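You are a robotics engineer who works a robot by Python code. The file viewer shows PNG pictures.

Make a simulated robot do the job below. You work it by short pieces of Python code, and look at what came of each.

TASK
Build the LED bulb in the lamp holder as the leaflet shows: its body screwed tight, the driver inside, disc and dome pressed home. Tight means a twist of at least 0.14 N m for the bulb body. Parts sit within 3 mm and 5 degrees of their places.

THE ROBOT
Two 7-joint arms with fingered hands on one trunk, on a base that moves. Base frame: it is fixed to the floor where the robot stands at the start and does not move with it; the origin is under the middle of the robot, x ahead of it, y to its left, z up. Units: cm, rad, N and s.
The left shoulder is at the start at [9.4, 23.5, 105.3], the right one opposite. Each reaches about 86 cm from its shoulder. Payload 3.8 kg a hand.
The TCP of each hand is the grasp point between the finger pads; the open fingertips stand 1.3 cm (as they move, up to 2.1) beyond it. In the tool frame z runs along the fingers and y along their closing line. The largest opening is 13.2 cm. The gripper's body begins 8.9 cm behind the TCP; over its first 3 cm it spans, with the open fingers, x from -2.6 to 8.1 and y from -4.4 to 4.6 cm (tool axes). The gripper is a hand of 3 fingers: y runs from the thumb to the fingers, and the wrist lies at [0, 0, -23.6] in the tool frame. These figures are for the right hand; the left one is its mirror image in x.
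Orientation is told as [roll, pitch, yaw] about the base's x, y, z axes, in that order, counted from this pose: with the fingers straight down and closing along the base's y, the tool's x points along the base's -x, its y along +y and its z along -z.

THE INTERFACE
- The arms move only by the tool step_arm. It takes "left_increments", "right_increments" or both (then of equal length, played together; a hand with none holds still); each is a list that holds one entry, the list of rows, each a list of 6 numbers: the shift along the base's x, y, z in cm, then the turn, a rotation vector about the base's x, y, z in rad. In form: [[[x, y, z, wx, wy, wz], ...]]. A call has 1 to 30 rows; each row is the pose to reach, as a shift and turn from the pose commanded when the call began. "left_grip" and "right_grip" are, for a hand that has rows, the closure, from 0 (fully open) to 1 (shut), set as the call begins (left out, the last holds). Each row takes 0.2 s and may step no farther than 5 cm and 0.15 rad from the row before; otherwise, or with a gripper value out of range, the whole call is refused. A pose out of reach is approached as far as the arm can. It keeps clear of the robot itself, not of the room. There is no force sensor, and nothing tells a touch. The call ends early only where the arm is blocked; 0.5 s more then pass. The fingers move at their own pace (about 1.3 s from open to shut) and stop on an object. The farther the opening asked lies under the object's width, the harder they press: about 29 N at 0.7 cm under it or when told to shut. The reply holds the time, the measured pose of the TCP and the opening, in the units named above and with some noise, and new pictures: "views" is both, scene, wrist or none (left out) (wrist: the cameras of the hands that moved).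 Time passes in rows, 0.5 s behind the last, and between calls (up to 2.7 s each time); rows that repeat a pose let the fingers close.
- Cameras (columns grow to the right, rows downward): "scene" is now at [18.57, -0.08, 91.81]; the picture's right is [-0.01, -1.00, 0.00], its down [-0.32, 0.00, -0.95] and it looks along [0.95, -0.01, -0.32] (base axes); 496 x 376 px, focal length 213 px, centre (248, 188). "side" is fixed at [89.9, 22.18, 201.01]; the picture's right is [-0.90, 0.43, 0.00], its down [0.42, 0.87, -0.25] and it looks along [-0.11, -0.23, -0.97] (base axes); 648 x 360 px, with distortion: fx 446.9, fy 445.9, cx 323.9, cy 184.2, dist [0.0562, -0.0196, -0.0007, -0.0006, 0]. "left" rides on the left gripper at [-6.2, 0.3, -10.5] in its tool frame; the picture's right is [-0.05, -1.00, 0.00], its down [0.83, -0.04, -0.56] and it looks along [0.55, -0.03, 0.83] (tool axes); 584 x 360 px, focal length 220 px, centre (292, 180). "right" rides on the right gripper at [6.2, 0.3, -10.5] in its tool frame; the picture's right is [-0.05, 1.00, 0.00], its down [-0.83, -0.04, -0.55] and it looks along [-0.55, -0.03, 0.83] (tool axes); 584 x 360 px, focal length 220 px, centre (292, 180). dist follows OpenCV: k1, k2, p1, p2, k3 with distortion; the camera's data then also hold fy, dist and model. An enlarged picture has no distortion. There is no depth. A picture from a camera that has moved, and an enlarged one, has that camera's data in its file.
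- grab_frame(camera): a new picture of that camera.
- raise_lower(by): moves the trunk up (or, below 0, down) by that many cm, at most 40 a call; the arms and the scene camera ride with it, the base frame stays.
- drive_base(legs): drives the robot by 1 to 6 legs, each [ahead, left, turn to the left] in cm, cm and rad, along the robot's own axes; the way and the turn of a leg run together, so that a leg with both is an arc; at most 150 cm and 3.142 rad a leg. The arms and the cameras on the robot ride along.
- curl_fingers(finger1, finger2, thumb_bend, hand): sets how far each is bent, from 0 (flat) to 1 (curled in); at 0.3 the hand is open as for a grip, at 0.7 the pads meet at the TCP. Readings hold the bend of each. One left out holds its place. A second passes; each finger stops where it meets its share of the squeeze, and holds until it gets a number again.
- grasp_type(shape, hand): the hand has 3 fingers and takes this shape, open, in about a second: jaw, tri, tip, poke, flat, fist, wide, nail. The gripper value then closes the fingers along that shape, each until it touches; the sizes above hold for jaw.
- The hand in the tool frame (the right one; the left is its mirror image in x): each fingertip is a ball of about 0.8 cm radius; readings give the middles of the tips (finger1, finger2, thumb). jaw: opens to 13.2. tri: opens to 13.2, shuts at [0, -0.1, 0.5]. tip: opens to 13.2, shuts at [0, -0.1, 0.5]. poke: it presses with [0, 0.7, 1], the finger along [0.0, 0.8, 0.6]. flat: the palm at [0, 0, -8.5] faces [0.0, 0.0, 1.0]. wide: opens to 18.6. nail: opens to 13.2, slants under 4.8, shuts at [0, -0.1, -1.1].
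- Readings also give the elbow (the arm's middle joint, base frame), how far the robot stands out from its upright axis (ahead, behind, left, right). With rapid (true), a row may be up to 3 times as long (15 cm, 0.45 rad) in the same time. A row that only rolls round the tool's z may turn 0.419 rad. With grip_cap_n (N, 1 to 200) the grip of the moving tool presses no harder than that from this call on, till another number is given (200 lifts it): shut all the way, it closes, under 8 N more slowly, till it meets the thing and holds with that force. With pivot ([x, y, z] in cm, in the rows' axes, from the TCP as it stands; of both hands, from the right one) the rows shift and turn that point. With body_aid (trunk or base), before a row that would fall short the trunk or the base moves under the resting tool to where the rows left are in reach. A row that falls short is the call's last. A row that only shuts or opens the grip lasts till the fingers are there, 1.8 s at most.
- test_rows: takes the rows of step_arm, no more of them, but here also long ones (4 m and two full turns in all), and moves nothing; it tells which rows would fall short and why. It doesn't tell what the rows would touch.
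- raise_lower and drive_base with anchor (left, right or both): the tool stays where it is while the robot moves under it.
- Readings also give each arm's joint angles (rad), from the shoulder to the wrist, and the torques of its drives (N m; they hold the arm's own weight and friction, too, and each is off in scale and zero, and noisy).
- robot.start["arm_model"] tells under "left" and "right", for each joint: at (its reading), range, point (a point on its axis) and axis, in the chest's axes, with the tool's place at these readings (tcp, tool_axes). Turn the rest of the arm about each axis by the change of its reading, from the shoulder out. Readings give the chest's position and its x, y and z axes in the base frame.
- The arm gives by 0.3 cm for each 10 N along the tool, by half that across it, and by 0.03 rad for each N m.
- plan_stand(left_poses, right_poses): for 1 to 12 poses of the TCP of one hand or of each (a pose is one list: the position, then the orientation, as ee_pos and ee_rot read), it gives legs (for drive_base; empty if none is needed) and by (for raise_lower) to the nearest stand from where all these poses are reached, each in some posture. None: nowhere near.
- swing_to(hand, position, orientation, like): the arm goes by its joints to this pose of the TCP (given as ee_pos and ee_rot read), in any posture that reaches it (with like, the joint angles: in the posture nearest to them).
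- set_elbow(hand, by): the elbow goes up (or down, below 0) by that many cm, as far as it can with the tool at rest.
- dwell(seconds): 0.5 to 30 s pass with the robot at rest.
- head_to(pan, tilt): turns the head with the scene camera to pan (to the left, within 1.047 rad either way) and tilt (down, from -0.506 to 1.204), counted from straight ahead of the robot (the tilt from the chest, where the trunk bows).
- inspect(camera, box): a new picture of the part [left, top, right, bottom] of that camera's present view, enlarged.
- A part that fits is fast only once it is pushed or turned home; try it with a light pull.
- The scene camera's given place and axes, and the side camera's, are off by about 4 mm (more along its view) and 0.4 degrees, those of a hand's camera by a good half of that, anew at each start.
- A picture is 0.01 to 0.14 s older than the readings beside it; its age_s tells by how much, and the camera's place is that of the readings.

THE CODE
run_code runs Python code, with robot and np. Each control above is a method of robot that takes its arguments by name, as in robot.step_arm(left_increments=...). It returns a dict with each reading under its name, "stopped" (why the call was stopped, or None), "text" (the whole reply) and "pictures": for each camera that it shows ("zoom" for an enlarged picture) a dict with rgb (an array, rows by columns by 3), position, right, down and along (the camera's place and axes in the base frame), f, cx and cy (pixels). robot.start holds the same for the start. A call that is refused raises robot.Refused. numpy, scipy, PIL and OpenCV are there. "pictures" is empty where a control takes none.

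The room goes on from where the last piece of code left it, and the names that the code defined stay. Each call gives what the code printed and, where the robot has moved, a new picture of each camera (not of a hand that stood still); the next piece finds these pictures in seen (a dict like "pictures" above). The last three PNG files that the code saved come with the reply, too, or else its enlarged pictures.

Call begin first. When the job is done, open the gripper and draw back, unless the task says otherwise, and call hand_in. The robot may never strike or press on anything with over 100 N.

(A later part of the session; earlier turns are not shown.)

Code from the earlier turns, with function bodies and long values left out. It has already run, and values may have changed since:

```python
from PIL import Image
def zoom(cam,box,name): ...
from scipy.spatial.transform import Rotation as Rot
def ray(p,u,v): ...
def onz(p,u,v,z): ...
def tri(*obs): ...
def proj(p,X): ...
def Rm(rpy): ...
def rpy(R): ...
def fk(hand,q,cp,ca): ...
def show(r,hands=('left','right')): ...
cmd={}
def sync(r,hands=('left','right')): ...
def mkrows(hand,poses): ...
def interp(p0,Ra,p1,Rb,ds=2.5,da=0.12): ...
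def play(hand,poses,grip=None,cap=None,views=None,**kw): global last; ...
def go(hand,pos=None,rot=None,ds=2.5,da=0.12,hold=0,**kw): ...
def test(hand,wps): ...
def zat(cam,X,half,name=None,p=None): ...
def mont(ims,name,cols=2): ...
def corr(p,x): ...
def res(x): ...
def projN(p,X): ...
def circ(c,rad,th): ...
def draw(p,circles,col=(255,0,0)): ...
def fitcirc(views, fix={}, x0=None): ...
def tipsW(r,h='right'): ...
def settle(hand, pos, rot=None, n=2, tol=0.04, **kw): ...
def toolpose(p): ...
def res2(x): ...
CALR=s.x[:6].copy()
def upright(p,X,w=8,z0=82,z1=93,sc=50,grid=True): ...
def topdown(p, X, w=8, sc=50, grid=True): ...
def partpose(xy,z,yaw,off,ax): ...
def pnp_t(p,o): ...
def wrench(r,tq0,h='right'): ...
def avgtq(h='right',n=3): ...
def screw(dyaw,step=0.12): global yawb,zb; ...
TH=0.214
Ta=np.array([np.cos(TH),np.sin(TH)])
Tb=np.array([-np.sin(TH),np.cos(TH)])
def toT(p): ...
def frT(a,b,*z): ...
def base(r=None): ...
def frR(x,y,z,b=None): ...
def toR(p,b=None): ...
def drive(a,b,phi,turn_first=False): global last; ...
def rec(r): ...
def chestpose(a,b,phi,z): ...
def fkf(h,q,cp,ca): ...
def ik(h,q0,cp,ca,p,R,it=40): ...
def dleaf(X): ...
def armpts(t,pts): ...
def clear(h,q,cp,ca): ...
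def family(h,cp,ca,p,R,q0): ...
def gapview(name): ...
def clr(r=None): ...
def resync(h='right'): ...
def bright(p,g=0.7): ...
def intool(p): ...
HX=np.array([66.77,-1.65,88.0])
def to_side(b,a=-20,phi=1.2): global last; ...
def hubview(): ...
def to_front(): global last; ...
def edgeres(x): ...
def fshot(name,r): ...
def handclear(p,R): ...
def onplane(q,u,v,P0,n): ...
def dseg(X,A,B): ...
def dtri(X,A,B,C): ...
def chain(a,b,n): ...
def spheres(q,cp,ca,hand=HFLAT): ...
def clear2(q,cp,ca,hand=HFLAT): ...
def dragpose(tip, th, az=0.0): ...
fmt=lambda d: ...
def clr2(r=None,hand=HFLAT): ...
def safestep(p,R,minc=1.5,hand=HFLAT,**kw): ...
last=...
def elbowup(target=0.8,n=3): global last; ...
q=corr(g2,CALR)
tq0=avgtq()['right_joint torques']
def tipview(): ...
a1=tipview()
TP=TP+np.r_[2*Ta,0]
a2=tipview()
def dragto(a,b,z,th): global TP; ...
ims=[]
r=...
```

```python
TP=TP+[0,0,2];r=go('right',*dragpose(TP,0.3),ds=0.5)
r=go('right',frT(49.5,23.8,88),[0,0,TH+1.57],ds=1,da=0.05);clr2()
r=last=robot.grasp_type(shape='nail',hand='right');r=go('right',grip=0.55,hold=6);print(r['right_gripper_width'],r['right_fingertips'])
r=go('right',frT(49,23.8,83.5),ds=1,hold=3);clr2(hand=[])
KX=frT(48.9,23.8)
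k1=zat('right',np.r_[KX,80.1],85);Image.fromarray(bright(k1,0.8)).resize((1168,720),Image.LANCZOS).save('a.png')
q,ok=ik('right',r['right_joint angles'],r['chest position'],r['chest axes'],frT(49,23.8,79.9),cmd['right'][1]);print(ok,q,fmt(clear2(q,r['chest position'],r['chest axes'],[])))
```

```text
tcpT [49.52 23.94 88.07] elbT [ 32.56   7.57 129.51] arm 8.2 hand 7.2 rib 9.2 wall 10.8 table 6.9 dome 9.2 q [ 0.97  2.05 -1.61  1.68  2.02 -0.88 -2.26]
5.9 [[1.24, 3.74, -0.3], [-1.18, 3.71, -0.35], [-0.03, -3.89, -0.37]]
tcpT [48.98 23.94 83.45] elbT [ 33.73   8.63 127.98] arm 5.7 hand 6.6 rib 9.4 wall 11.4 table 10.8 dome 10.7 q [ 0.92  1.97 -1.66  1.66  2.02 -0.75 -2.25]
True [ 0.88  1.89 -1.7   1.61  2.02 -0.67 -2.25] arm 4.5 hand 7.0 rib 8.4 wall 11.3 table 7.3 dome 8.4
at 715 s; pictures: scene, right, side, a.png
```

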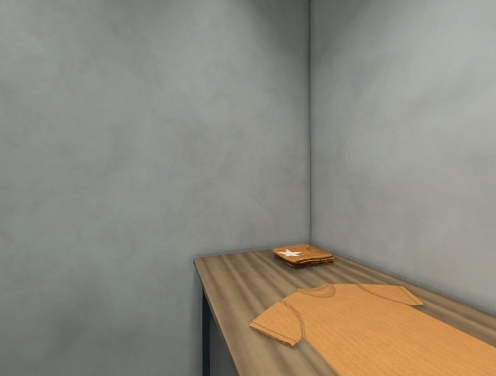

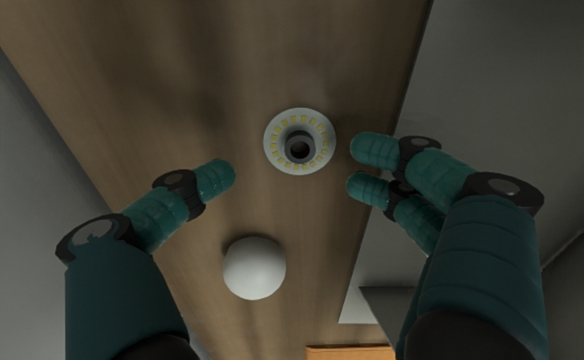

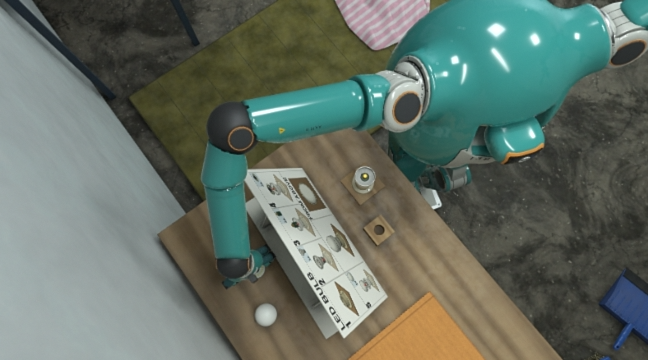

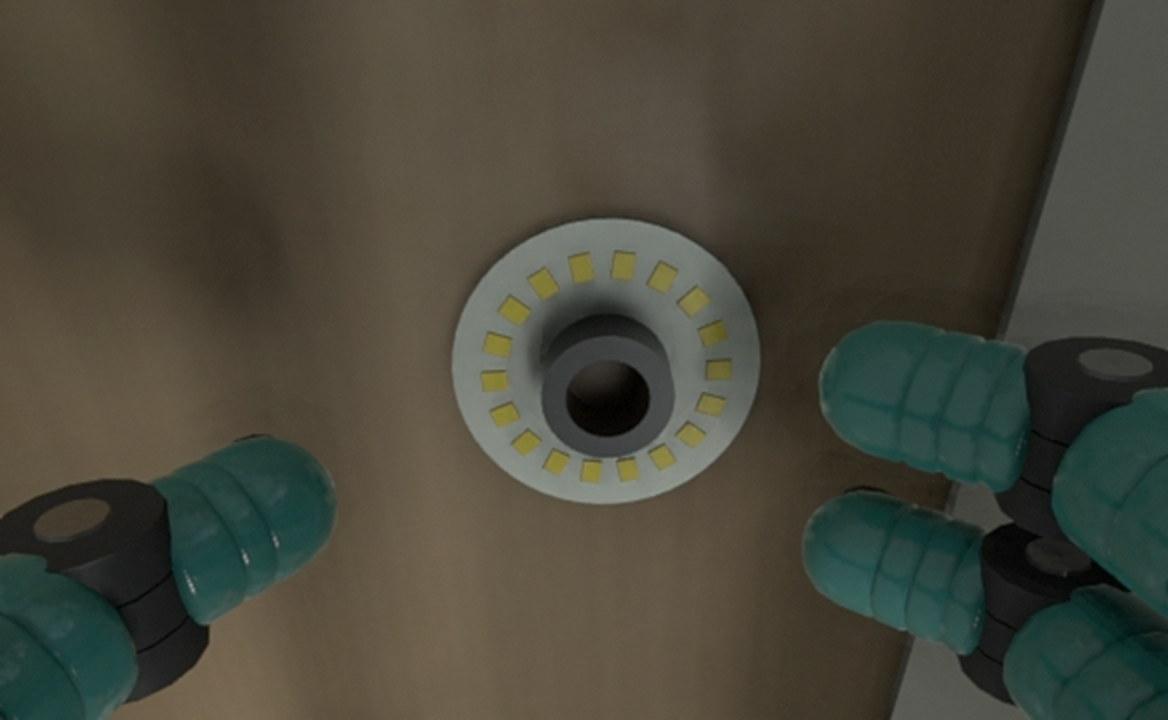

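```python
qt=intool(k1)
c,e=fitcirc([(qt,np.array([(452,360),(761,360),(607,218),(607,504)])/2)],fix={3:2.42},x0=[0,0,3.4,2.4]);print('plate in tool',c,e)
pos=cmd['right'][0]+cmd['right'][1]@np.array([c[0],c[1]-0.08,0]);ztab=pos[2]-c[2]-0.16;print('table z in cmd frame',ztab)
r=go('right',[pos[0],pos[1],81.8],grip=0.645,ds=0.5,hold=4);print(r['right_gripper_width'],r['right_fingertips'])
r=go('right',[pos[0],pos[1],ztab+0.35],ds=0.4,hold=2);clr2(hand=[]);tq0=avgtq()['right_joint torques']
for k in range(8):
    r=go('right',cmd['right'][0]+[0,0,-0.12],hold=1);r=avgtq(n=2);F=wrench(r,tq0);print(cmd['right'][0][2],F,r['right_fingertips'])
    if F[2]>2.5:break
def hv(): return robot.inspect(camera='right',box=[195,105,390,225])['pictures']['zoom']
n0=hv()
r=go('right',grip=1.0,cap=5,hold=10);print(r['right_gripper_width'],r['right_fingertips']);n1=hv()
r=go('right',cmd['right'][0]+[0,0,0.9],ds=0.45,hold=3);print(r['right_gripper_width'],r['right_fingertips']);n2=hv()
mont([bright(x,0.8) for x in (n0,n1,n2)],'a.png')
```

```text
plate in tool [-0.21  0.52  3.31  2.42] 0.0
table z in cmd frame 80.02733493925827
4.82 [[1.16, 3.13, -1.07], [-1.2, 3.1, -1.06], [0.03, -3.29, -1.23]]
tcpT [48.55 24.07 80.54] elbT [ 34.73   9.78 126.44] arm 4.4 hand 6.5 rib 8.2 wall 11.7 table 7.9 dome 8.6 q [ 0.88  1.9  -1.68  1.64  2.   -0.69 -2.22]
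80.25733493925826 [-0.22 -0.35  1.  ] [[1.16, 3.13, -1.07], [-1.2, 3.1, -1.06], [0.03, -3.29, -1.23]]
80.13733493925825 [-0.22 -0.33  0.94] [[1.16, 3.13, -1.07], [-1.2, 3.1, -1.06], [0.03, -3.29, -1.23]]
80.01733493925825 [-0.3  -0.29  1.02] [[1.16, 3.13, -1.07], [-1.2, 3.1, -1.06], [0.03, -3.29, -1.23]]
79.89733493925824 [-0.2  -0.17  0.5 ] [[1.16, 3.13, -1.07], [-1.2, 3.1, -1.06], [0.03, -3.29, -1.23]]
79.77733493925824 [-0.08 -0.3   0.74] [[1.16, 3.13, -1.07], [-1.2, 3.1, -1.06], [0.03, -3.29, -1.23]]
79.65733493925823 [-0.03 -0.11  0.35] [[1.16, 3.13, -1.07], [-1.2, 3.1, -1.06], [0.03, -3.29, -1.23]]
79.53733493925823 [-0.8  -1.91  5.35] [[1.16, 3.13, -1.07], [-1.2, 3.1, -1.06], [0.03, -3.29, -1.23]]
3.88 [[1.17, 2.81, -1.09], [-1.21, 2.72, -1.12], [-0.05, -2.9, -1.23]]
3.85 [[1.17, 2.81, -1.09], [-1.21, 2.72, -1.12], [-0.05, -2.9, -1.23]]
at 734 s; pictures: scene, right, side, a.png
```

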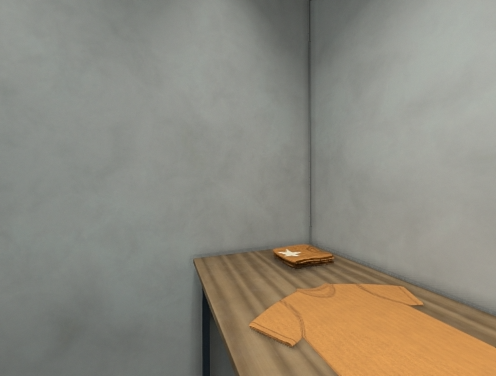

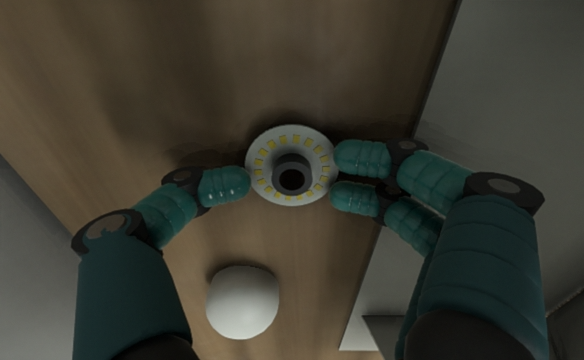

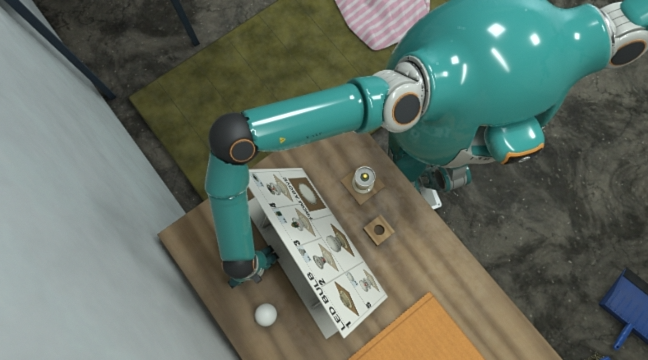

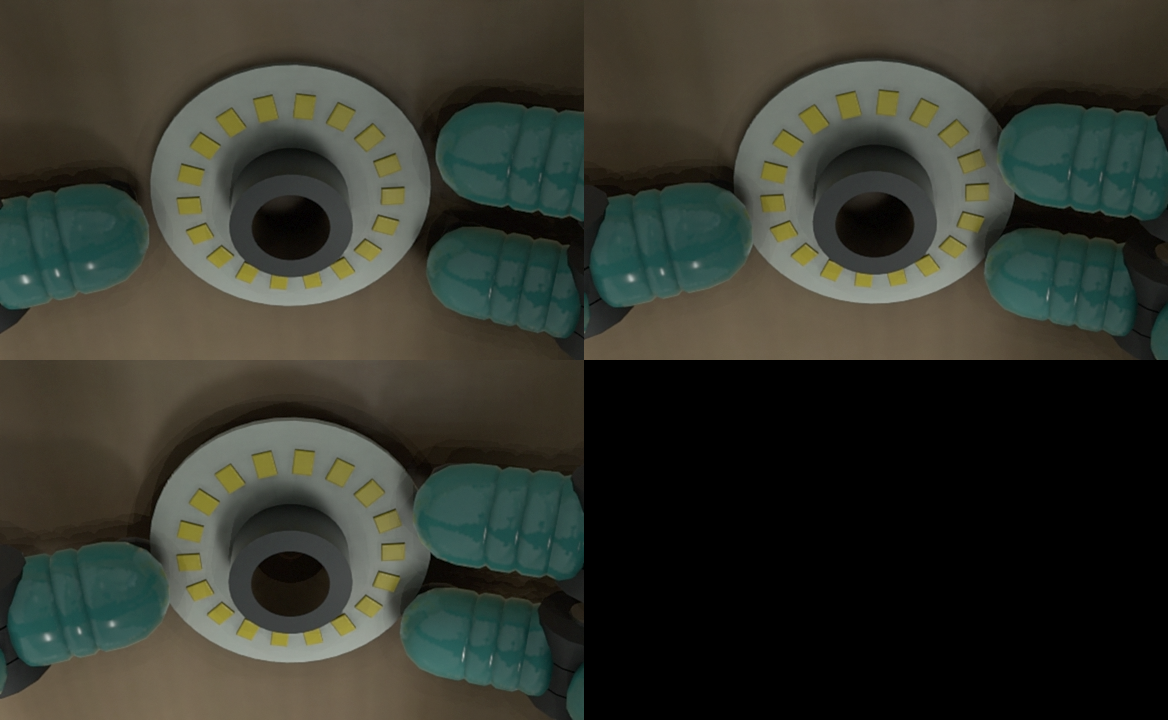

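```python
p0,Rr0=cmd['right'][0].copy(),cmd['right'][1].copy();ims=[n2]
def shake(n=3,amp=1.0):
    ps=[]
    for k in range(n):
        ps+=[(p0+np.r_[0,0,1.5*amp],Rr0),(p0,Rr0),(p0+np.r_[2.5*amp*Ta,0],Rr0),(p0+np.r_[2*amp*(Ta-Tb),0.5],Rot.from_euler('z',-0.14).as_matrix()@Rr0),(p0+np.r_[-2.5*amp*Tb,0],Rot.from_euler('z',-0.28).as_matrix()@Rr0),(p0+np.r_[0,0,0.8],Rot.from_euler('z',-0.14).as_matrix()@Rr0),(p0,Rr0)]
    return play('right',ps)
for k in range(3):
    r=shake(4);print(r['time_s'],r['right_gripper_width'],r['right_fingertips']);ims.append(hv())
    if r['right_gripper_width']<3:break
clr2(hand=[])
mont([bright(x,0.8) for x in ims],'a.png')
```

```text
740.2 3.85 [[1.17, 2.81, -1.09], [-1.21, 2.72, -1.12], [-0.05, -2.9, -1.23]]
746.3 3.85 [[1.25, 2.84, -1.01], [-1.21, 2.72, -1.12], [-0.05, -2.9, -1.23]]
752.4 3.85 [[1.21, 2.68, -1.14], [-1.2, 2.55, -1.08], [-0.05, -2.9, -1.23]]
tcpT [48.63 23.99 80.5 ] elbT [ 34.47   9.76 126.08] arm 4.2 hand 6.3 rib 8.1 wall 11.8 table 7.8 dome 8.7 q [ 0.54  1.9  -1.33  1.64  2.   -0.69 -2.21]
at 752 s; pictures: scene, side, a.png
```

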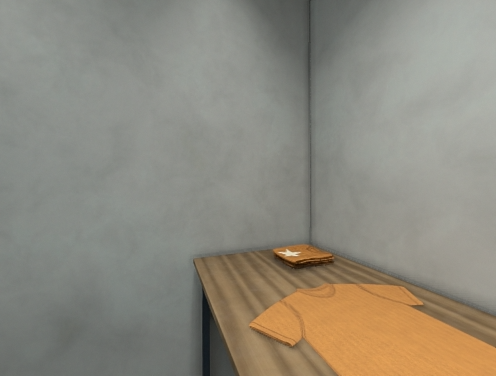

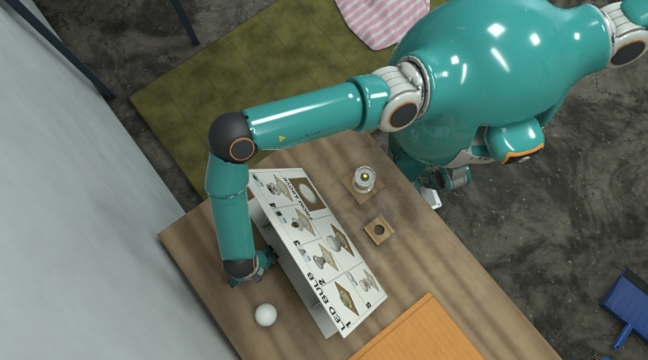

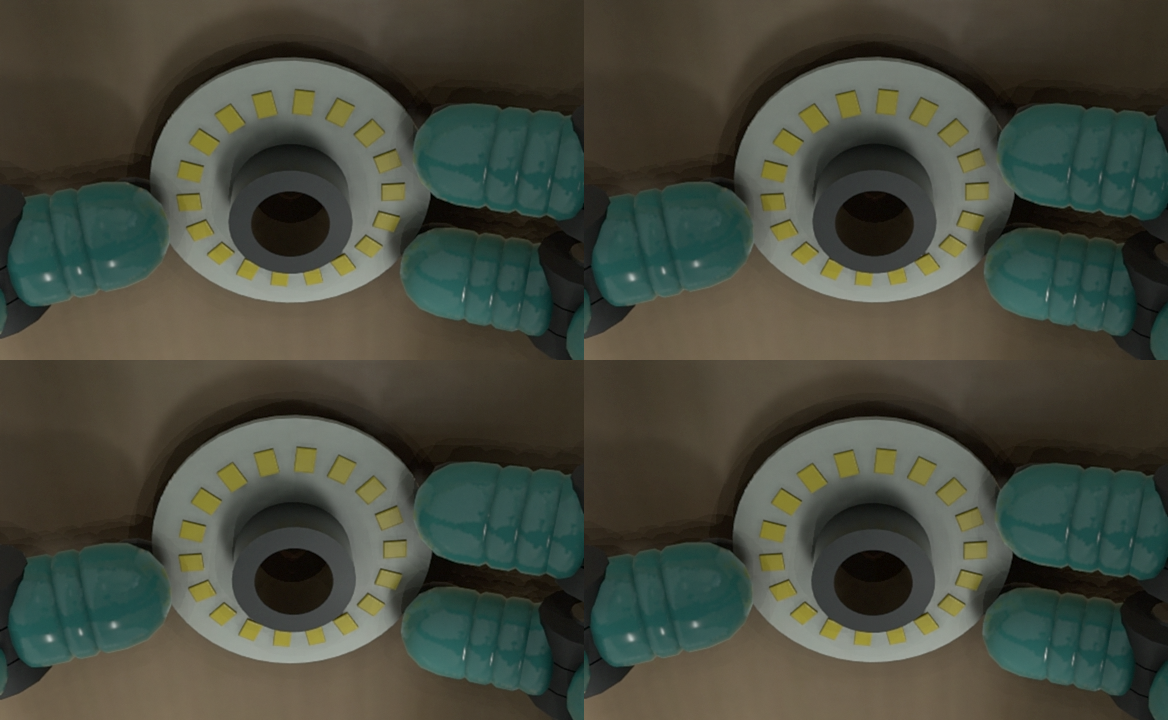

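```python
r=last=robot.set_elbow(hand='right',by=0.5);clr2(hand=[])
ok=True
for ab,z,yaw in [((49.5,24),88,1.57),((49.5,25),99,1.57),((49,27),110.5,1.57),((40,33),111,1.45),((28,42),110,1.3),((14,50),98,1.2),((10,49),88,1.2),((10,48),82,1.2)]:
    r=go('right',frT(*ab,z),[0,0,TH+yaw],ds=1.3,da=0.06);c=clr2(hand=[]);print('  w',r['right_gripper_width'])
    if not 3.6<r['right_gripper_width']<4.05 or c['arm']<2.5: ok=False;break
r=go('right',hold=2)
mont([bright(hv(),0.8)],'a.png',1)
```

```text
tcpT [48.63 23.99 80.49] elbT [ 34.47   9.76 126.08] arm 4.2 hand 6.3 rib 8.1 wall 11.9 table 7.8 dome 8.7 q [ 0.54  1.9  -1.33  1.64  2.   -0.69 -2.21]
tcpT [49.62 24.11 87.95] elbT [ 32.44   8.33 130.46] arm 8.2 hand 7.1 rib 11.0 wall 10.8 table 15.4 dome 14.2 q [ 0.59  2.05 -1.27  1.68  2.1  -0.83 -2.29]
  w 3.85
tcpT [49.45 25.09 99.1 ] elbT [ 29.59   6.56 135.28] arm 15.8 hand 6.6 rib 14.9 wall 10.9 table 26.6 dome 23.7 q [ 0.68  2.22 -1.14  1.69  2.18 -1.09 -2.31]
  w 3.85
tcpT [ 49.09  27.07 110.5 ] elbT [ 27.8    5.92 136.66] arm 25.5 hand 14.0 rib 23.1 wall 11.3 table 33.7 dome 34.2 q [ 0.74  2.28 -0.9   1.58  2.2  -1.43 -2.28]
  w 3.85
tcpT [ 40.12  32.96 111.08] elbT [ 27.09   6.   138.05] arm 24.7 hand 12.4 rib 19.6 wall 20.4 table 33.6 dome 35.6 q [ 0.69  2.32 -0.69  1.87  2.21 -1.4  -1.83]
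  w 3.85
tcpT [ 28.09  42.1  110.09] elbT [ 30.22  12.38 137.12] arm 25.0 hand 14.6 rib 18.1 wall 30.0 table 33.3 dome 39.7 q [ 0.12  2.19  0.15  2.05  2.19 -1.4  -1.16]
  w 3.77
tcpT [14.06 50.06 98.07] elbT [ 27.49  28.04 137.05] arm 25.7 hand 19.7 rib 20.4 wall 32.7 table 25.5 dome 42.1 q [-0.81  2.56  0.9   2.13  2.   -0.99 -0.54]
  w 3.8
!! None [2.04 0.98 4.98] 0.0009999999999999328
6, 131.08]
right hand out of reach, approached as far as the arm can: row 5 (row 5: joint 1, 2 at its end (1 is at the shoulder); short by 0.5 cm and 0.0 rad)
right joints allow a turn about the tool's z of: [3.316, -2.618]
trunk travel left (down, up): [-48.0, 0.1]
robot x, y, heading: [36.93, -5.03, 1.41]
stands out: [39.9, 28.0, 57.2, 51.3]
chest position: [36.71, -6.83, 118.37]
chest axes: [[0.1578, 0.9799, -0.1223], [-0.9873, 0.159, 0.0], [0.0195, 0.1207, 0.9925]]
head pan, tilt: [0.0, 0.0]
tcpT [12.21 49.53 92.98] elbT [ 29.93  30.3  131.08] arm 20.7 hand 18.8 rib 19.3 wall 30.3 table 20.4 dome 40.9 q [-1.17  2.56  1.18  2.15  1.73 -1.04 -0.34]
  w 3.8
!! None [ 1.79  1.83 10.66] 0.002449897803991015
7, 130.93]
right hand out of reach, approached as far as the arm can: row 1 (row 1: joint 1, 2 at its end (1 is at the shoulder); short by 0.8 cm and 0.0 rad)
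right joints allow a turn about the tool's z of: [3.316, -2.618]
trunk travel left (down, up): [-48.0, 0.1]
robot x, y, heading: [36.93, -5.03, 1.41]
stands out: [39.9, 28.0, 57.2, 51.3]
chest position: [36.72, -6.81, 118.35]
chest axes: [[0.1578, 0.9797, -0.1234], [-0.9873, 0.159, 0.0], [0.0196, 0.1218, 0.9924]]
head pan, tilt: [0.0, 0.0]
tcpT [12.14 49.41 92.66] elbT [ 30.12  30.26 130.93] arm 20.4 hand 18.5 rib 19.0 wall 30.3 table 20.0 dome 40.6 q [-1.17  2.56  1.17  2.16  1.72 -1.04 -0.34]
  w 3.8
!! None [ 1.79  1.82 10.65] 0.0009999999999999328
es: [-1.173, 2.564, 1.169, 2.159, 1.717, -1.037, -0.335]
right_joint torques: [9.98, -2.03, 4.79, -1.5, -0.08, 0.21, -0.03]
right_elbow: [83.61, 9.27, 130.93]
right joints allow a turn about the tool's z of: [3.316, -2.618]
trunk travel left (down, up): [-48.0, 0.1]
robot x, y, heading: [36.93, -5.03, 1.41]
stands out: [39.9, 28.0, 57.2, 51.3]
chest position: [36.71, -6.81, 118.35]
chest axes: [[0.1578, 0.9797, -0.1234], [-0.9873, 0.159, 0.0], [0.0196, 0.1218, 0.9924]]
head pan, tilt: [0.0, 0.0]
at 770 s; pictures: scene, right, side, a.png
```

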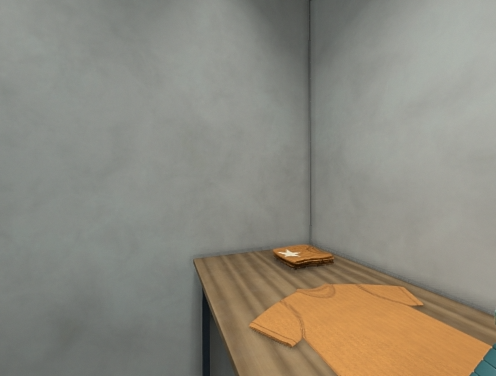

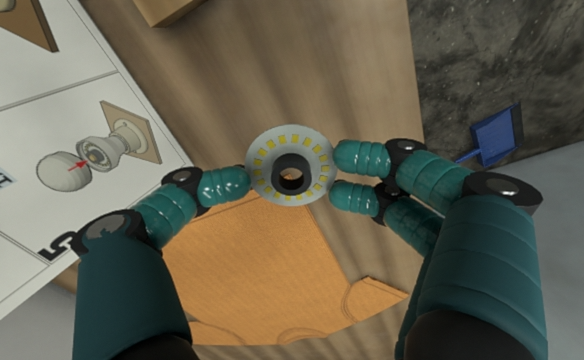

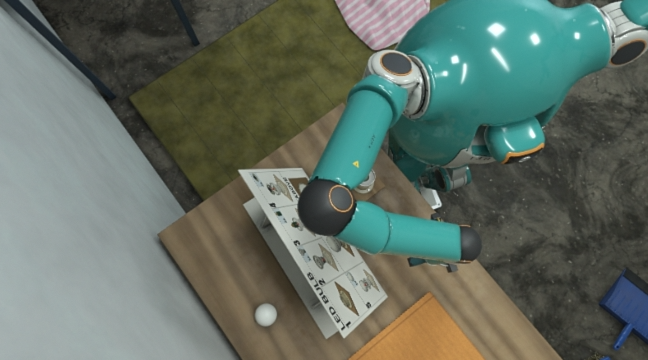

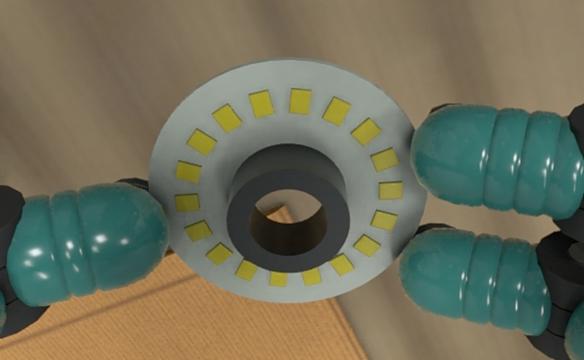

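```python
sync(r,['right']);resync()
cp,ca=r['chest position'],r['chest axes']
for ab,z in [((22,35),106),((26,33),108)]:
    fam=family('right',cp,ca,frT(*ab,z),Rm([0,0,TH+1.2]),[0.3,2.3,0,2.1,2.2,-1.3,-1.1]);fam.sort(key=lambda q:q[0]);print(ab,z)
    for q in fam[::3]: print('  ',q,toT(fkf('right',q,cp,ca)[2][3]),'%.1f'%clear2(q,cp,ca,[])['arm'])
```

```text
resync [ 0.08  0.02 -0.04] [ 0.68  0.78 -0.18]
(22, 35) 106
   [ 0.5   2.47 -0.35  2.45  2.29 -1.05 -1.08] [ 23.01   8.11 142.7 ] 25.3
   [ 0.72  2.25 -0.44  2.46  2.15 -1.25 -0.91] [ 27.85   6.71 137.39] 25.3
   [ 1.02  2.13 -0.67  2.48  2.08 -1.39 -0.82] [ 30.44   6.59 133.64] 22.7
(26, 33) 108
   [ 0.65  2.52 -0.56  2.37  2.32 -1.13 -1.28] [ 21.67   5.44 142.41] 24.8
   [ 0.92  2.34 -0.69  2.38  2.18 -1.31 -1.12] [ 25.87   3.69 137.56] 24.8
   [ 1.24  2.23 -0.92  2.4   2.1  -1.45 -1.03] [ 28.5    3.27 133.71] 23.6
   [ 1.57  2.18 -1.2   2.41  2.04 -1.55 -0.98] [ 30.04   3.38 130.96] 21.2
   [ 1.9   2.17 -1.49  2.41  1.99 -1.63 -0.94] [ 31.08   3.67 128.72] 19.0
   [ 2.22  2.17 -1.78  2.41  1.94 -1.71 -0.91] [ 31.88   4.12 126.55] 16.7
   [ 2.55  2.2  -2.07  2.4   1.9  -1.8  -0.87] [ 32.59   4.84 124.04] 14.0
   [ 2.88  2.27 -2.33  2.39  1.85 -1.92 -0.83] [ 33.24   6.16 120.6 ] 10.3
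at 771 s; pictures: scene, side
```

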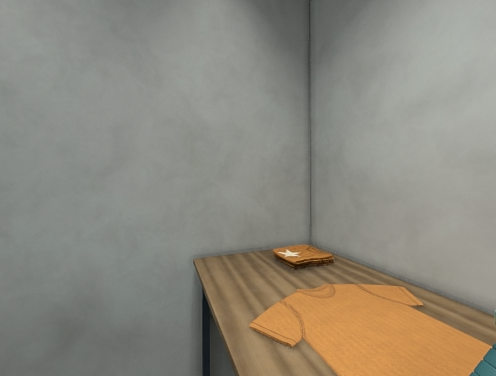

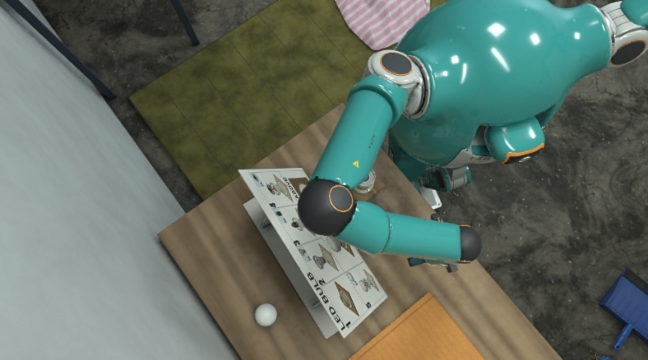

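```python
def carry(ab,z,yaw,wmin=3.6,wmax=4.05):
    r=go('right',frT(*ab,z),[0,0,TH+yaw],ds=1.2,da=0.06);c=clr2(hand=[]);print('  w',r['right_gripper_width'])
    assert wmin<r['right_gripper_width']<wmax and c['arm']>2.5 and np.linalg.norm(np.array(r['right_ee_pos'])-cmd['right'][0])<0.8
    return r
for w in [((14,50),98,1.2),((22,44),106,1.2),((26,36),108,1.2)]: r=carry(*w)
for k in range(4):
    if last['right_joint angles'][0]>1.3:break
    last=robot.set_elbow(hand='right',by=-3);clr2(hand=[])
r=carry((22,43),106,1.2);r=carry((16,48),100,1.2)
```

```text
tcpT [14.07 49.94 97.98] elbT [ 29.77  27.8  133.96] arm 23.7 hand 19.6 rib 20.4 wall 30.5 table 25.4 dome 42.1 q [-0.96  2.49  1.1   2.13  1.91 -1.1  -0.48]
  w 3.81
tcpT [ 21.95  43.81 106.16] elbT [ 32.66  15.96 132.82] arm 21.6 hand 16.5 rib 17.8 wall 27.5 table 33.6 dome 40.4 q [-0.77  2.11  1.11  2.16  2.01 -1.43 -0.74]
  w 3.81
tcpT [ 25.9   35.92 107.94] elbT [ 33.47   6.92 127.11] arm 16.5 hand 14.0 rib 18.0 wall 26.8 table 33.9 dome 38.7 q [-0.68  1.78  1.15  2.25  1.98 -1.68 -0.85]
  w 3.81
tcpT [ 25.9   35.95 107.93] elbT [ 34.02   7.82 125.36] arm 14.5 hand 14.0 rib 18.0 wall 26.1 table 33.4 dome 38.6 q [-0.32  1.75  0.84  2.26  1.97 -1.75 -0.82]
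tcpT [ 25.89  35.96 107.94] elbT [ 34.71   8.91 122.54] arm 11.6 hand 14.0 rib 17.9 wall 25.3 table 33.2 dome 38.6 q [ 0.01  1.67  0.58  2.27  1.95 -1.85 -0.78]
tcpT [ 26.04  36.08 107.9 ] elbT [ 35.85  10.86 118.93] arm 8.0 hand 14.0 rib 14.3 wall 24.5 table 33.2 dome 38.6 q [ 0.21  1.55  0.46  2.29  1.93 -1.97 -0.72]
tcpT [ 25.87  35.93 108.  ] elbT [ 36.    10.92 118.02] arm 7.3 hand 14.0 rib 13.6 wall 24.4 table 33.2 dome 38.7 q [ 0.25  1.53  0.44  2.29  1.92 -2.   -0.71]
tcpT [ 22.02  43.03 106.  ] elbT [ 36.74  18.63 121.29] arm 10.6 hand 16.3 rib 16.1 wall 23.5 table 33.4 dome 38.3 q [ 0.89  1.55 -0.34  2.27  1.87 -1.82 -0.56]
  w 3.82
tcpT [15.93 47.95 99.99] elbT [ 36.2   26.8  117.68] arm 6.8 hand 18.9 rib 14.9 wall 24.2 table 27.5 dome 32.7 q [ 1.08  1.28 -0.68  2.29  1.67 -1.77 -0.34]
  w 3.79
at 786 s; pictures: scene, right, side
```

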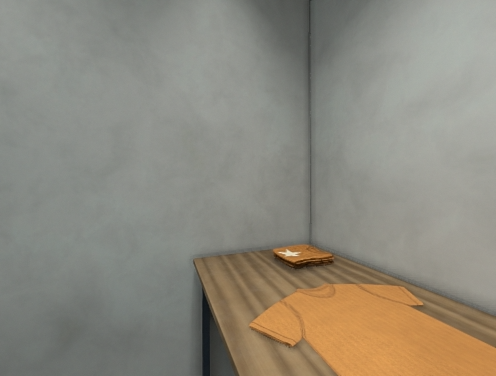

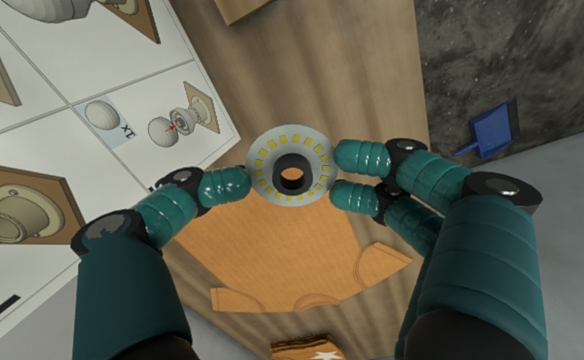

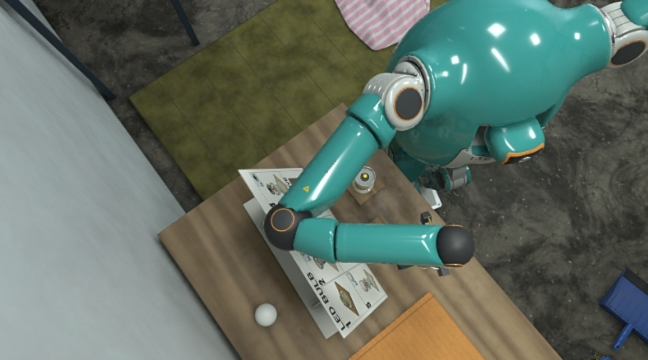

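```python
pr=frR(43,-23,102);print(toT(pr))
r=carry(tuple(toT(pr)[:2]),102,1.2)
r=drive(-31,33,0);print(r['right_gripper_width']);sync(r)
r=robot.raise_lower(by=105.2-r['chest position'][2],anchor='right');last=r;sync(r);resync();show(r,['right'])
r=robot.head_to(pan=-0.35,tilt=0.2)
mont([bright(hv(),0.8)],'a.png',1)
```

```text
[ 18.62  57.8  102.  ]
tcpT [ 18.58  57.7  101.83] elbT [ 34.17  32.76 119.8 ] arm 9.6 hand 18.8 rib 16.3 wall 26.1 table 29.2 dome 34.6 q [ 1.33  1.16 -0.9   1.9   1.63 -1.76 -0.54]
  w 3.79
base T [-31.23  32.88] phi -0.003 stopped None out [47.8, 28.0, 57.2, 53.8] cmd err [-0.21 -0.22  0.05]
3.74
resync [ 0.06 -0.03 -0.02] [-0.36 -1.01  0.41]
t 795.1 stopped None base [23.1, -1.2, 0.212] chest [27.93, -0.08, 105.11] out [47.4, 28.0, 60.8, 54.2]
right pos [70.13, -14.46, 101.9] rot [0.002, -0.001, 0.217] w 3.74 
  q [1.934, 1.354, -0.733, 1.981, 1.965, -2.012, -0.367] tq [10.43, 4.0, 4.81, -1.86, -0.18, 0.31, -0.04] elb [63.27, -40.13, 111.68]
at 797 s; pictures: scene, right, left, side, a.png
```

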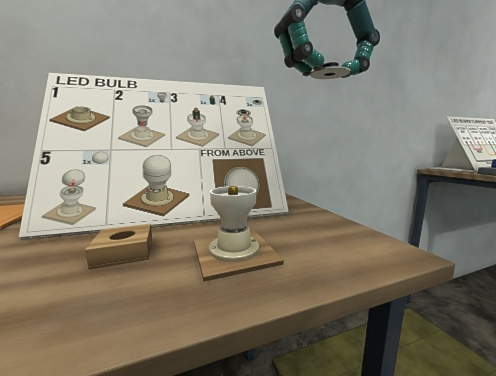

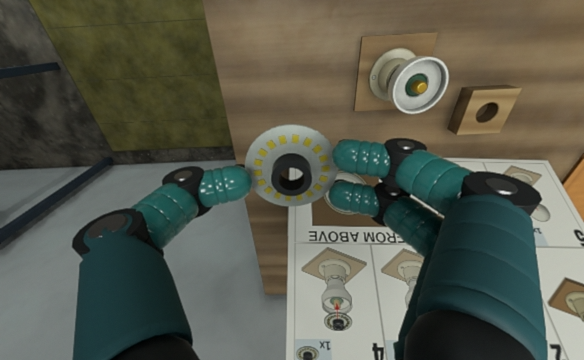

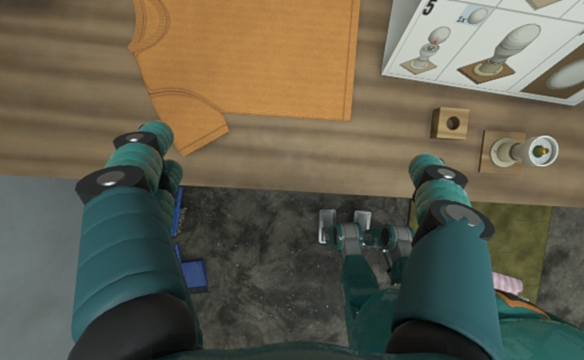

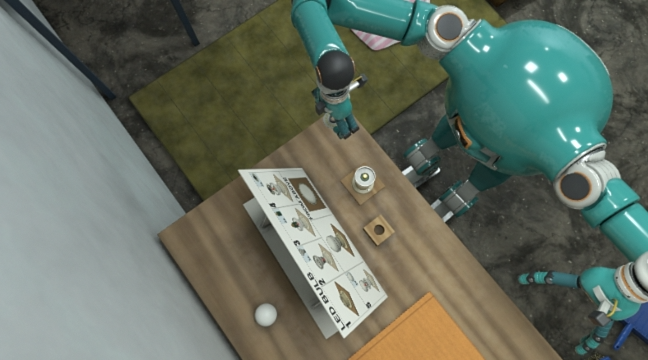

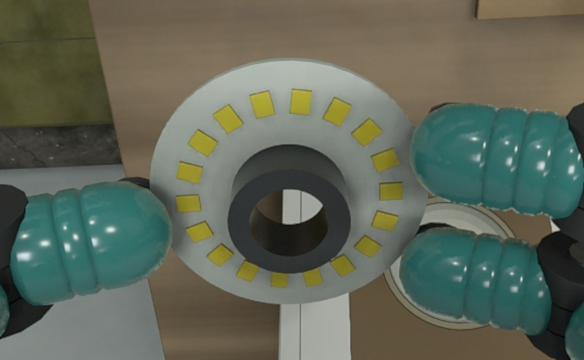

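```python
hz=hv();qt=intool(hz)
c,e=fitcirc([(qt,[(149,180),(290,60),(290,303),(185,98),(395,97),(195,271)])],fix={3:2.42},x0=[0,0,-0.5,2.4]);print('plate in tool',c,e)
print('hub',fitcirc([(qt,[(228,222),(351,220),(289,171),(289,273)])],fix={3:1.0},x0=[0,0,-1.4,1]))
KO=[c[0],c[1],0];KA=[0,0,1];HXY=np.array([66.77,-1.65])
r=go('right',[66.77,-1.65,95],[0,0,0],ds=1.3,da=0.06)
vs=[];hs=[]
for yaw in [-0.06-np.pi/2,-0.06+np.pi/2,-0.06]:
    r=go('right',*partpose(HXY,89.3,yaw,KO,KA),ds=1,da=0.1,hold=3) if yaw>-1 else (go('right',*partpose(HXY,95,yaw,KO,KA),da=0.1) and go('right',*partpose(HXY,89.3,yaw,KO,KA),ds=1,hold=3))
    vs.append(zat('scene',[66.76,-1.64,89],36));hs.append(zat('right',[66.76,-1.64,88.5],70));print(r['right_ee_pos'],r['right_ee_rot'],r['right_gripper_width'])
mont([upright(z,HX,w=7.5,z0=86.5,z1=92,sc=52) for z in vs],'a.png',3);mont(hs,'b.png')
```

```text
plate in tool [ 0.11  0.02 -0.49  2.42] 0.012
hub (array([ 0.01,  0.  , -1.26,  1.  ]), 0.003)
[66.72, -1.81, 89.24] [-0.002, -0.002, -1.628] 3.74
[66.9, -1.38, 89.31] [0.003, -0.002, 1.513] 3.69
[66.91, -1.62, 89.25] [0.0, -0.001, -0.058] 3.71
at 817 s; pictures: scene, right, side, a.png, b.png
```

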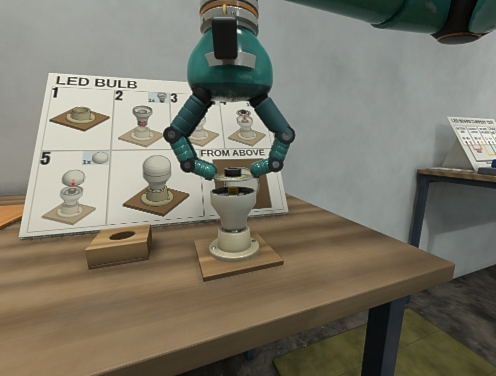

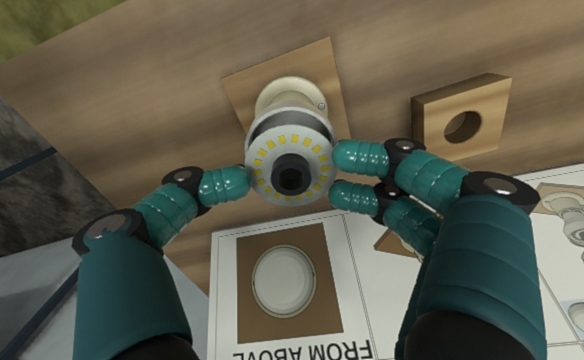

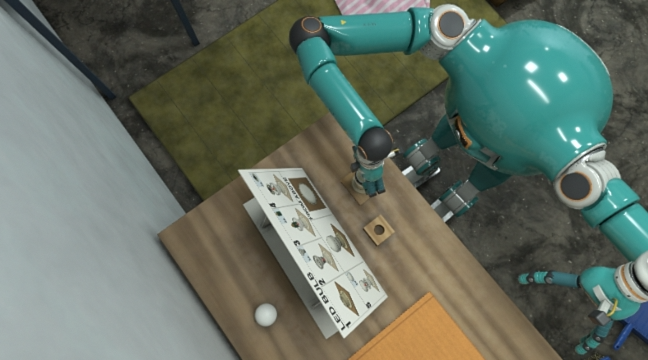

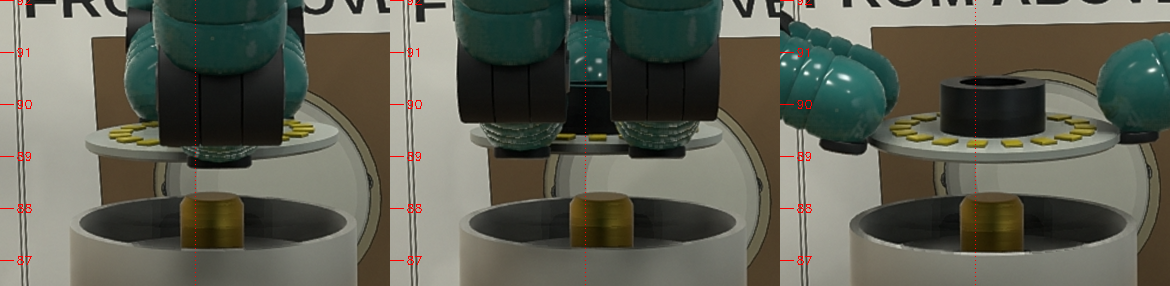

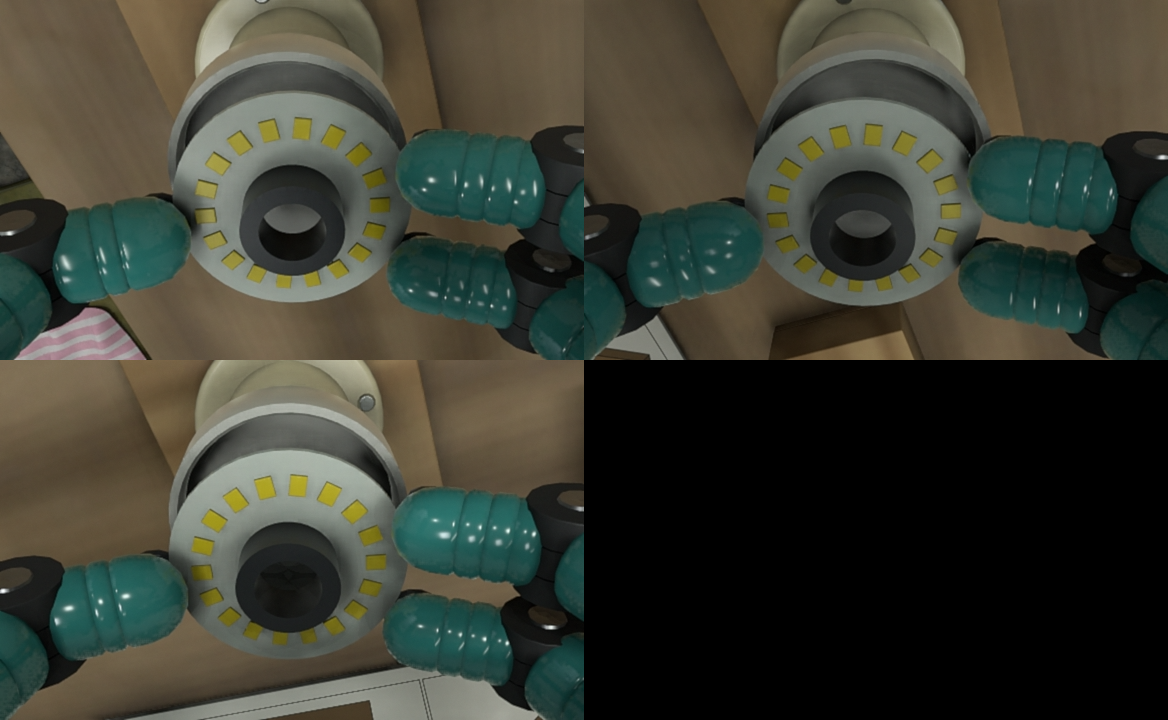

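```python
D=[dict(rim=[(168,165),(290,51),(200,90),(380,88),(407,140)],pl=[(173,196),(291,92),(291,302),(210,122),(378,122),(210,272)],hub=[(239,232),(345,230),(292,186),(292,275)]),
dict(rim=[(171,160),(287,49),(200,87),(375,83),(406,135)],pl=[(162,203),(280,100),(280,305),(198,131),(366,131),(198,276)],hub=[(227,237),(332,235),(279,191),(279,280)]),
dict(rim=[(169,160),(288,43),(200,82),(378,80),(406,128)],pl=[(169,193),(287,90),(287,299),(205,121),(373,120),(205,270)],hub=[(236,229),(341,227),(288,183),(288,273)])]
out=[]
for h,d in zip(hs,D):
    q=corr(h,CALR);tp,tR=toolpose(h);zp=tp[2]+0.42
    a,ea=fitcirc([(q,d['pl'])],fix={2:zp},x0=[66.8,-1.6,89.7,2.42]);b,eb=fitcirc([(q,d['rim'])],fix={2:zp-1.72},x0=[66.8,-1.6,88,2.7]);hh,eh=fitcirc([(q,d['hub'])],fix={2:zp+0.9},x0=[66.8,-1.6,90.6,1])
    print('plate',a,ea,'rim',b,eb,'hub',hh,eh,'plate-rim',a[:2]-b[:2],'hub-plate',hh[:2]-a[:2])
    out.append(draw(q,[(a[:3],a[3]),(b[:3],b[3])]))
mont(out,'a.png')
```

```text
plate [66.83 -1.77 89.59  2.44] 0.008 rim [66.71 -1.83 87.87  2.73] 0.024 hub [66.78 -1.73 90.49  1.  ] 0.004 plate-rim [0.12 0.06] hub-plate [-0.04  0.04]
plate [67.   -1.44 89.69  2.4 ] 0.009 rim [66.81 -1.57 87.97  2.67] 0.008 hub [67.03 -1.48 90.59  1.  ] 0.008 plate-rim [0.2  0.14] hub-plate [ 0.03 -0.04]
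plate [66.79 -1.66 89.73  2.43] 0.01 rim [66.72 -1.67 88.01  2.7 ] 0.018 hub [66.75 -1.67 90.63  1.  ] 0.014 plate-rim [0.07 0.01] hub-plate [-0.04 -0.01]
at 817 s; pictures: a.png
```

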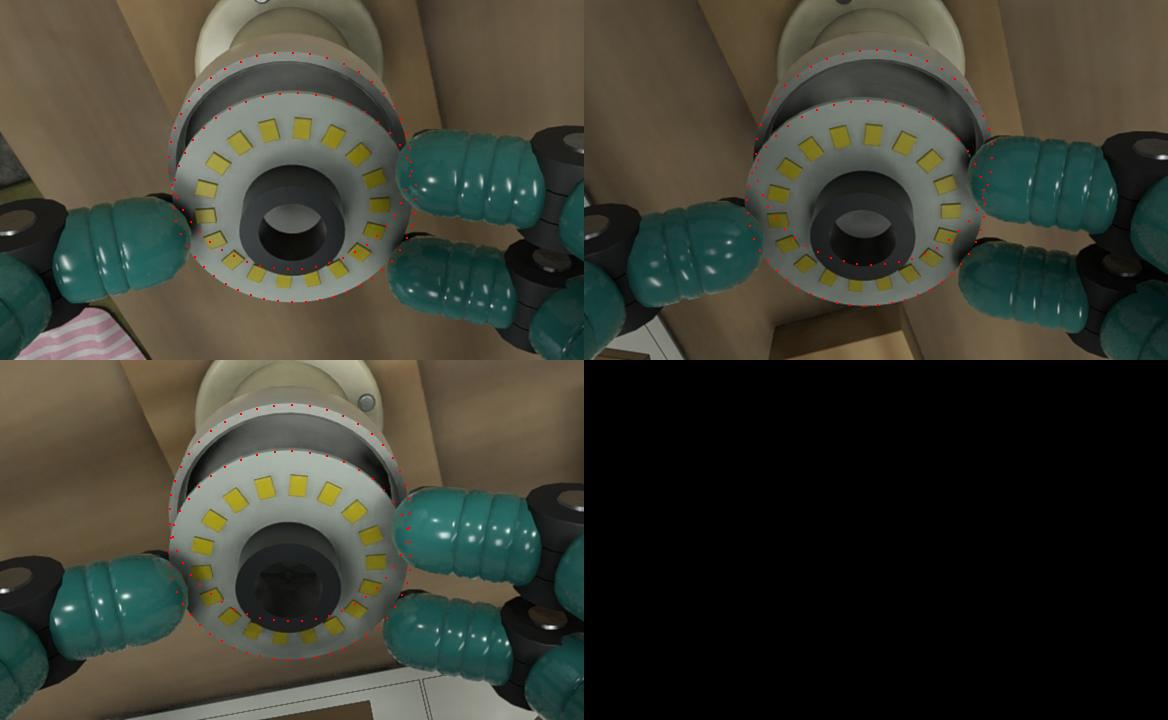

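```python
HXY=np.array([66.66,-1.66]);yk=-0.06;KA=[-0.015,0,1]
r=go('right',*partpose(HXY,88.6,yk,KO,KA),ds=0.4,hold=2);tq0=avgtq(n=2)['right_joint torques']
ims=[];hs=[]
for zb in [88.3,88.1,87.95,87.82]:
    r=go('right',*partpose(HXY,zb,yk,KO,KA),hold=1);r=avgtq(n=1);F=wrench(r,tq0);print(zb,r['right_ee_pos'],F,r['right_gripper_width'])
    ims.append(upright(zat('scene',[66.76,-1.64,89],36),HX,w=7.5,z0=86.5,z1=91,sc=52))
    if F[2]>2 or r['right_gripper_width']<3.5:break
mont(ims,'a.png',2);mont([hv()],'b.png',1)
```

```text
88.3 [66.95, -1.65, 88.24] [ 0.27 -0.65  0.31] 3.71
88.1 [66.84, -1.75, 88.03] [ 0.19 -0.32  0.04] 3.77
87.95 [66.84, -1.55, 88.03] [ 0.19 -1.    0.51] 3.78
87.82 [66.75, -1.79, 87.8] [ 0.32 -0.09 -0.12] 3.78
at 823 s; pictures: scene, right, side, a.png, b.png
```

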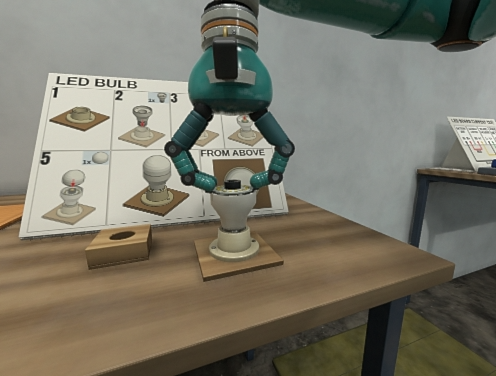

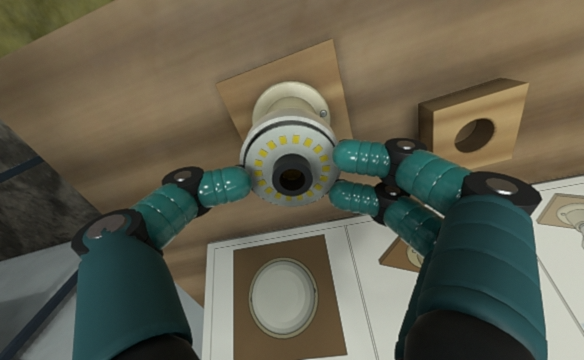

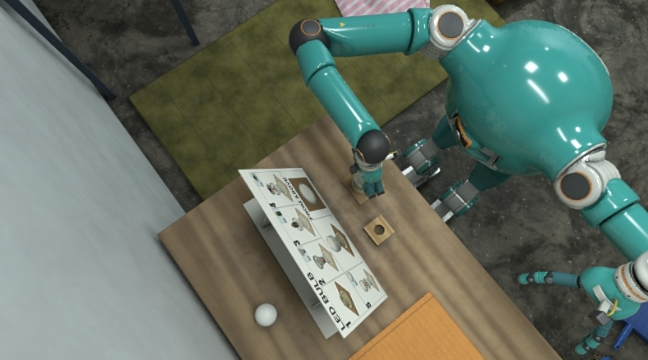

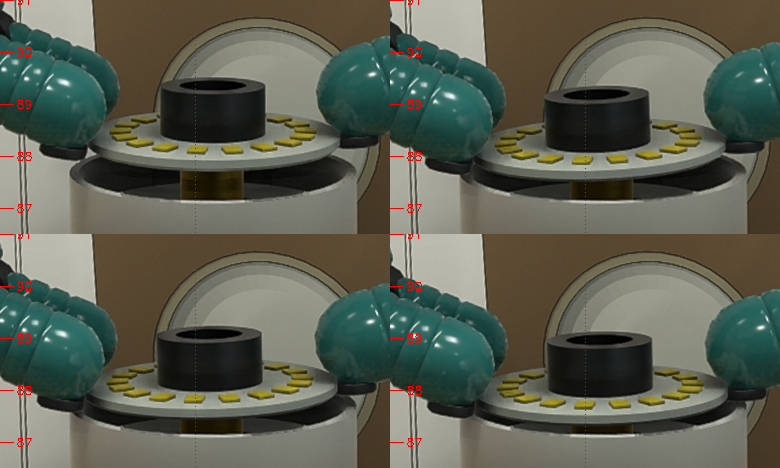

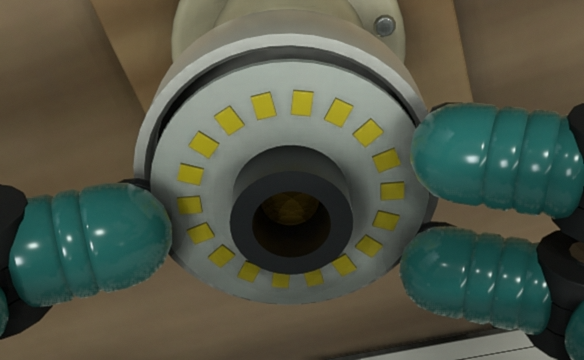

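```python
r=go('right',*partpose(HXY,87.74,yk,KO,KA),hold=1)
r=go('right',grip=0.655,hold=5);print(r['right_gripper_width'])
z1=zat('scene',[66.76,-1.64,89],36);h1=hv()
r=go('right',[66.77,-1.65,92],[0,0,yk],ds=0.8,hold=2)
z2=zat('scene',[66.76,-1.64,89],36);h2=zat('right',[66.76,-1.64,88],45)
mont([upright(z,HX,w=7.5,z0=86,z1=91,sc=70) for z in (z1,z2)]+[h1,h2],'a.png',2)
```

```text
4.78
at 827 s; pictures: scene, right, side, a.png
```

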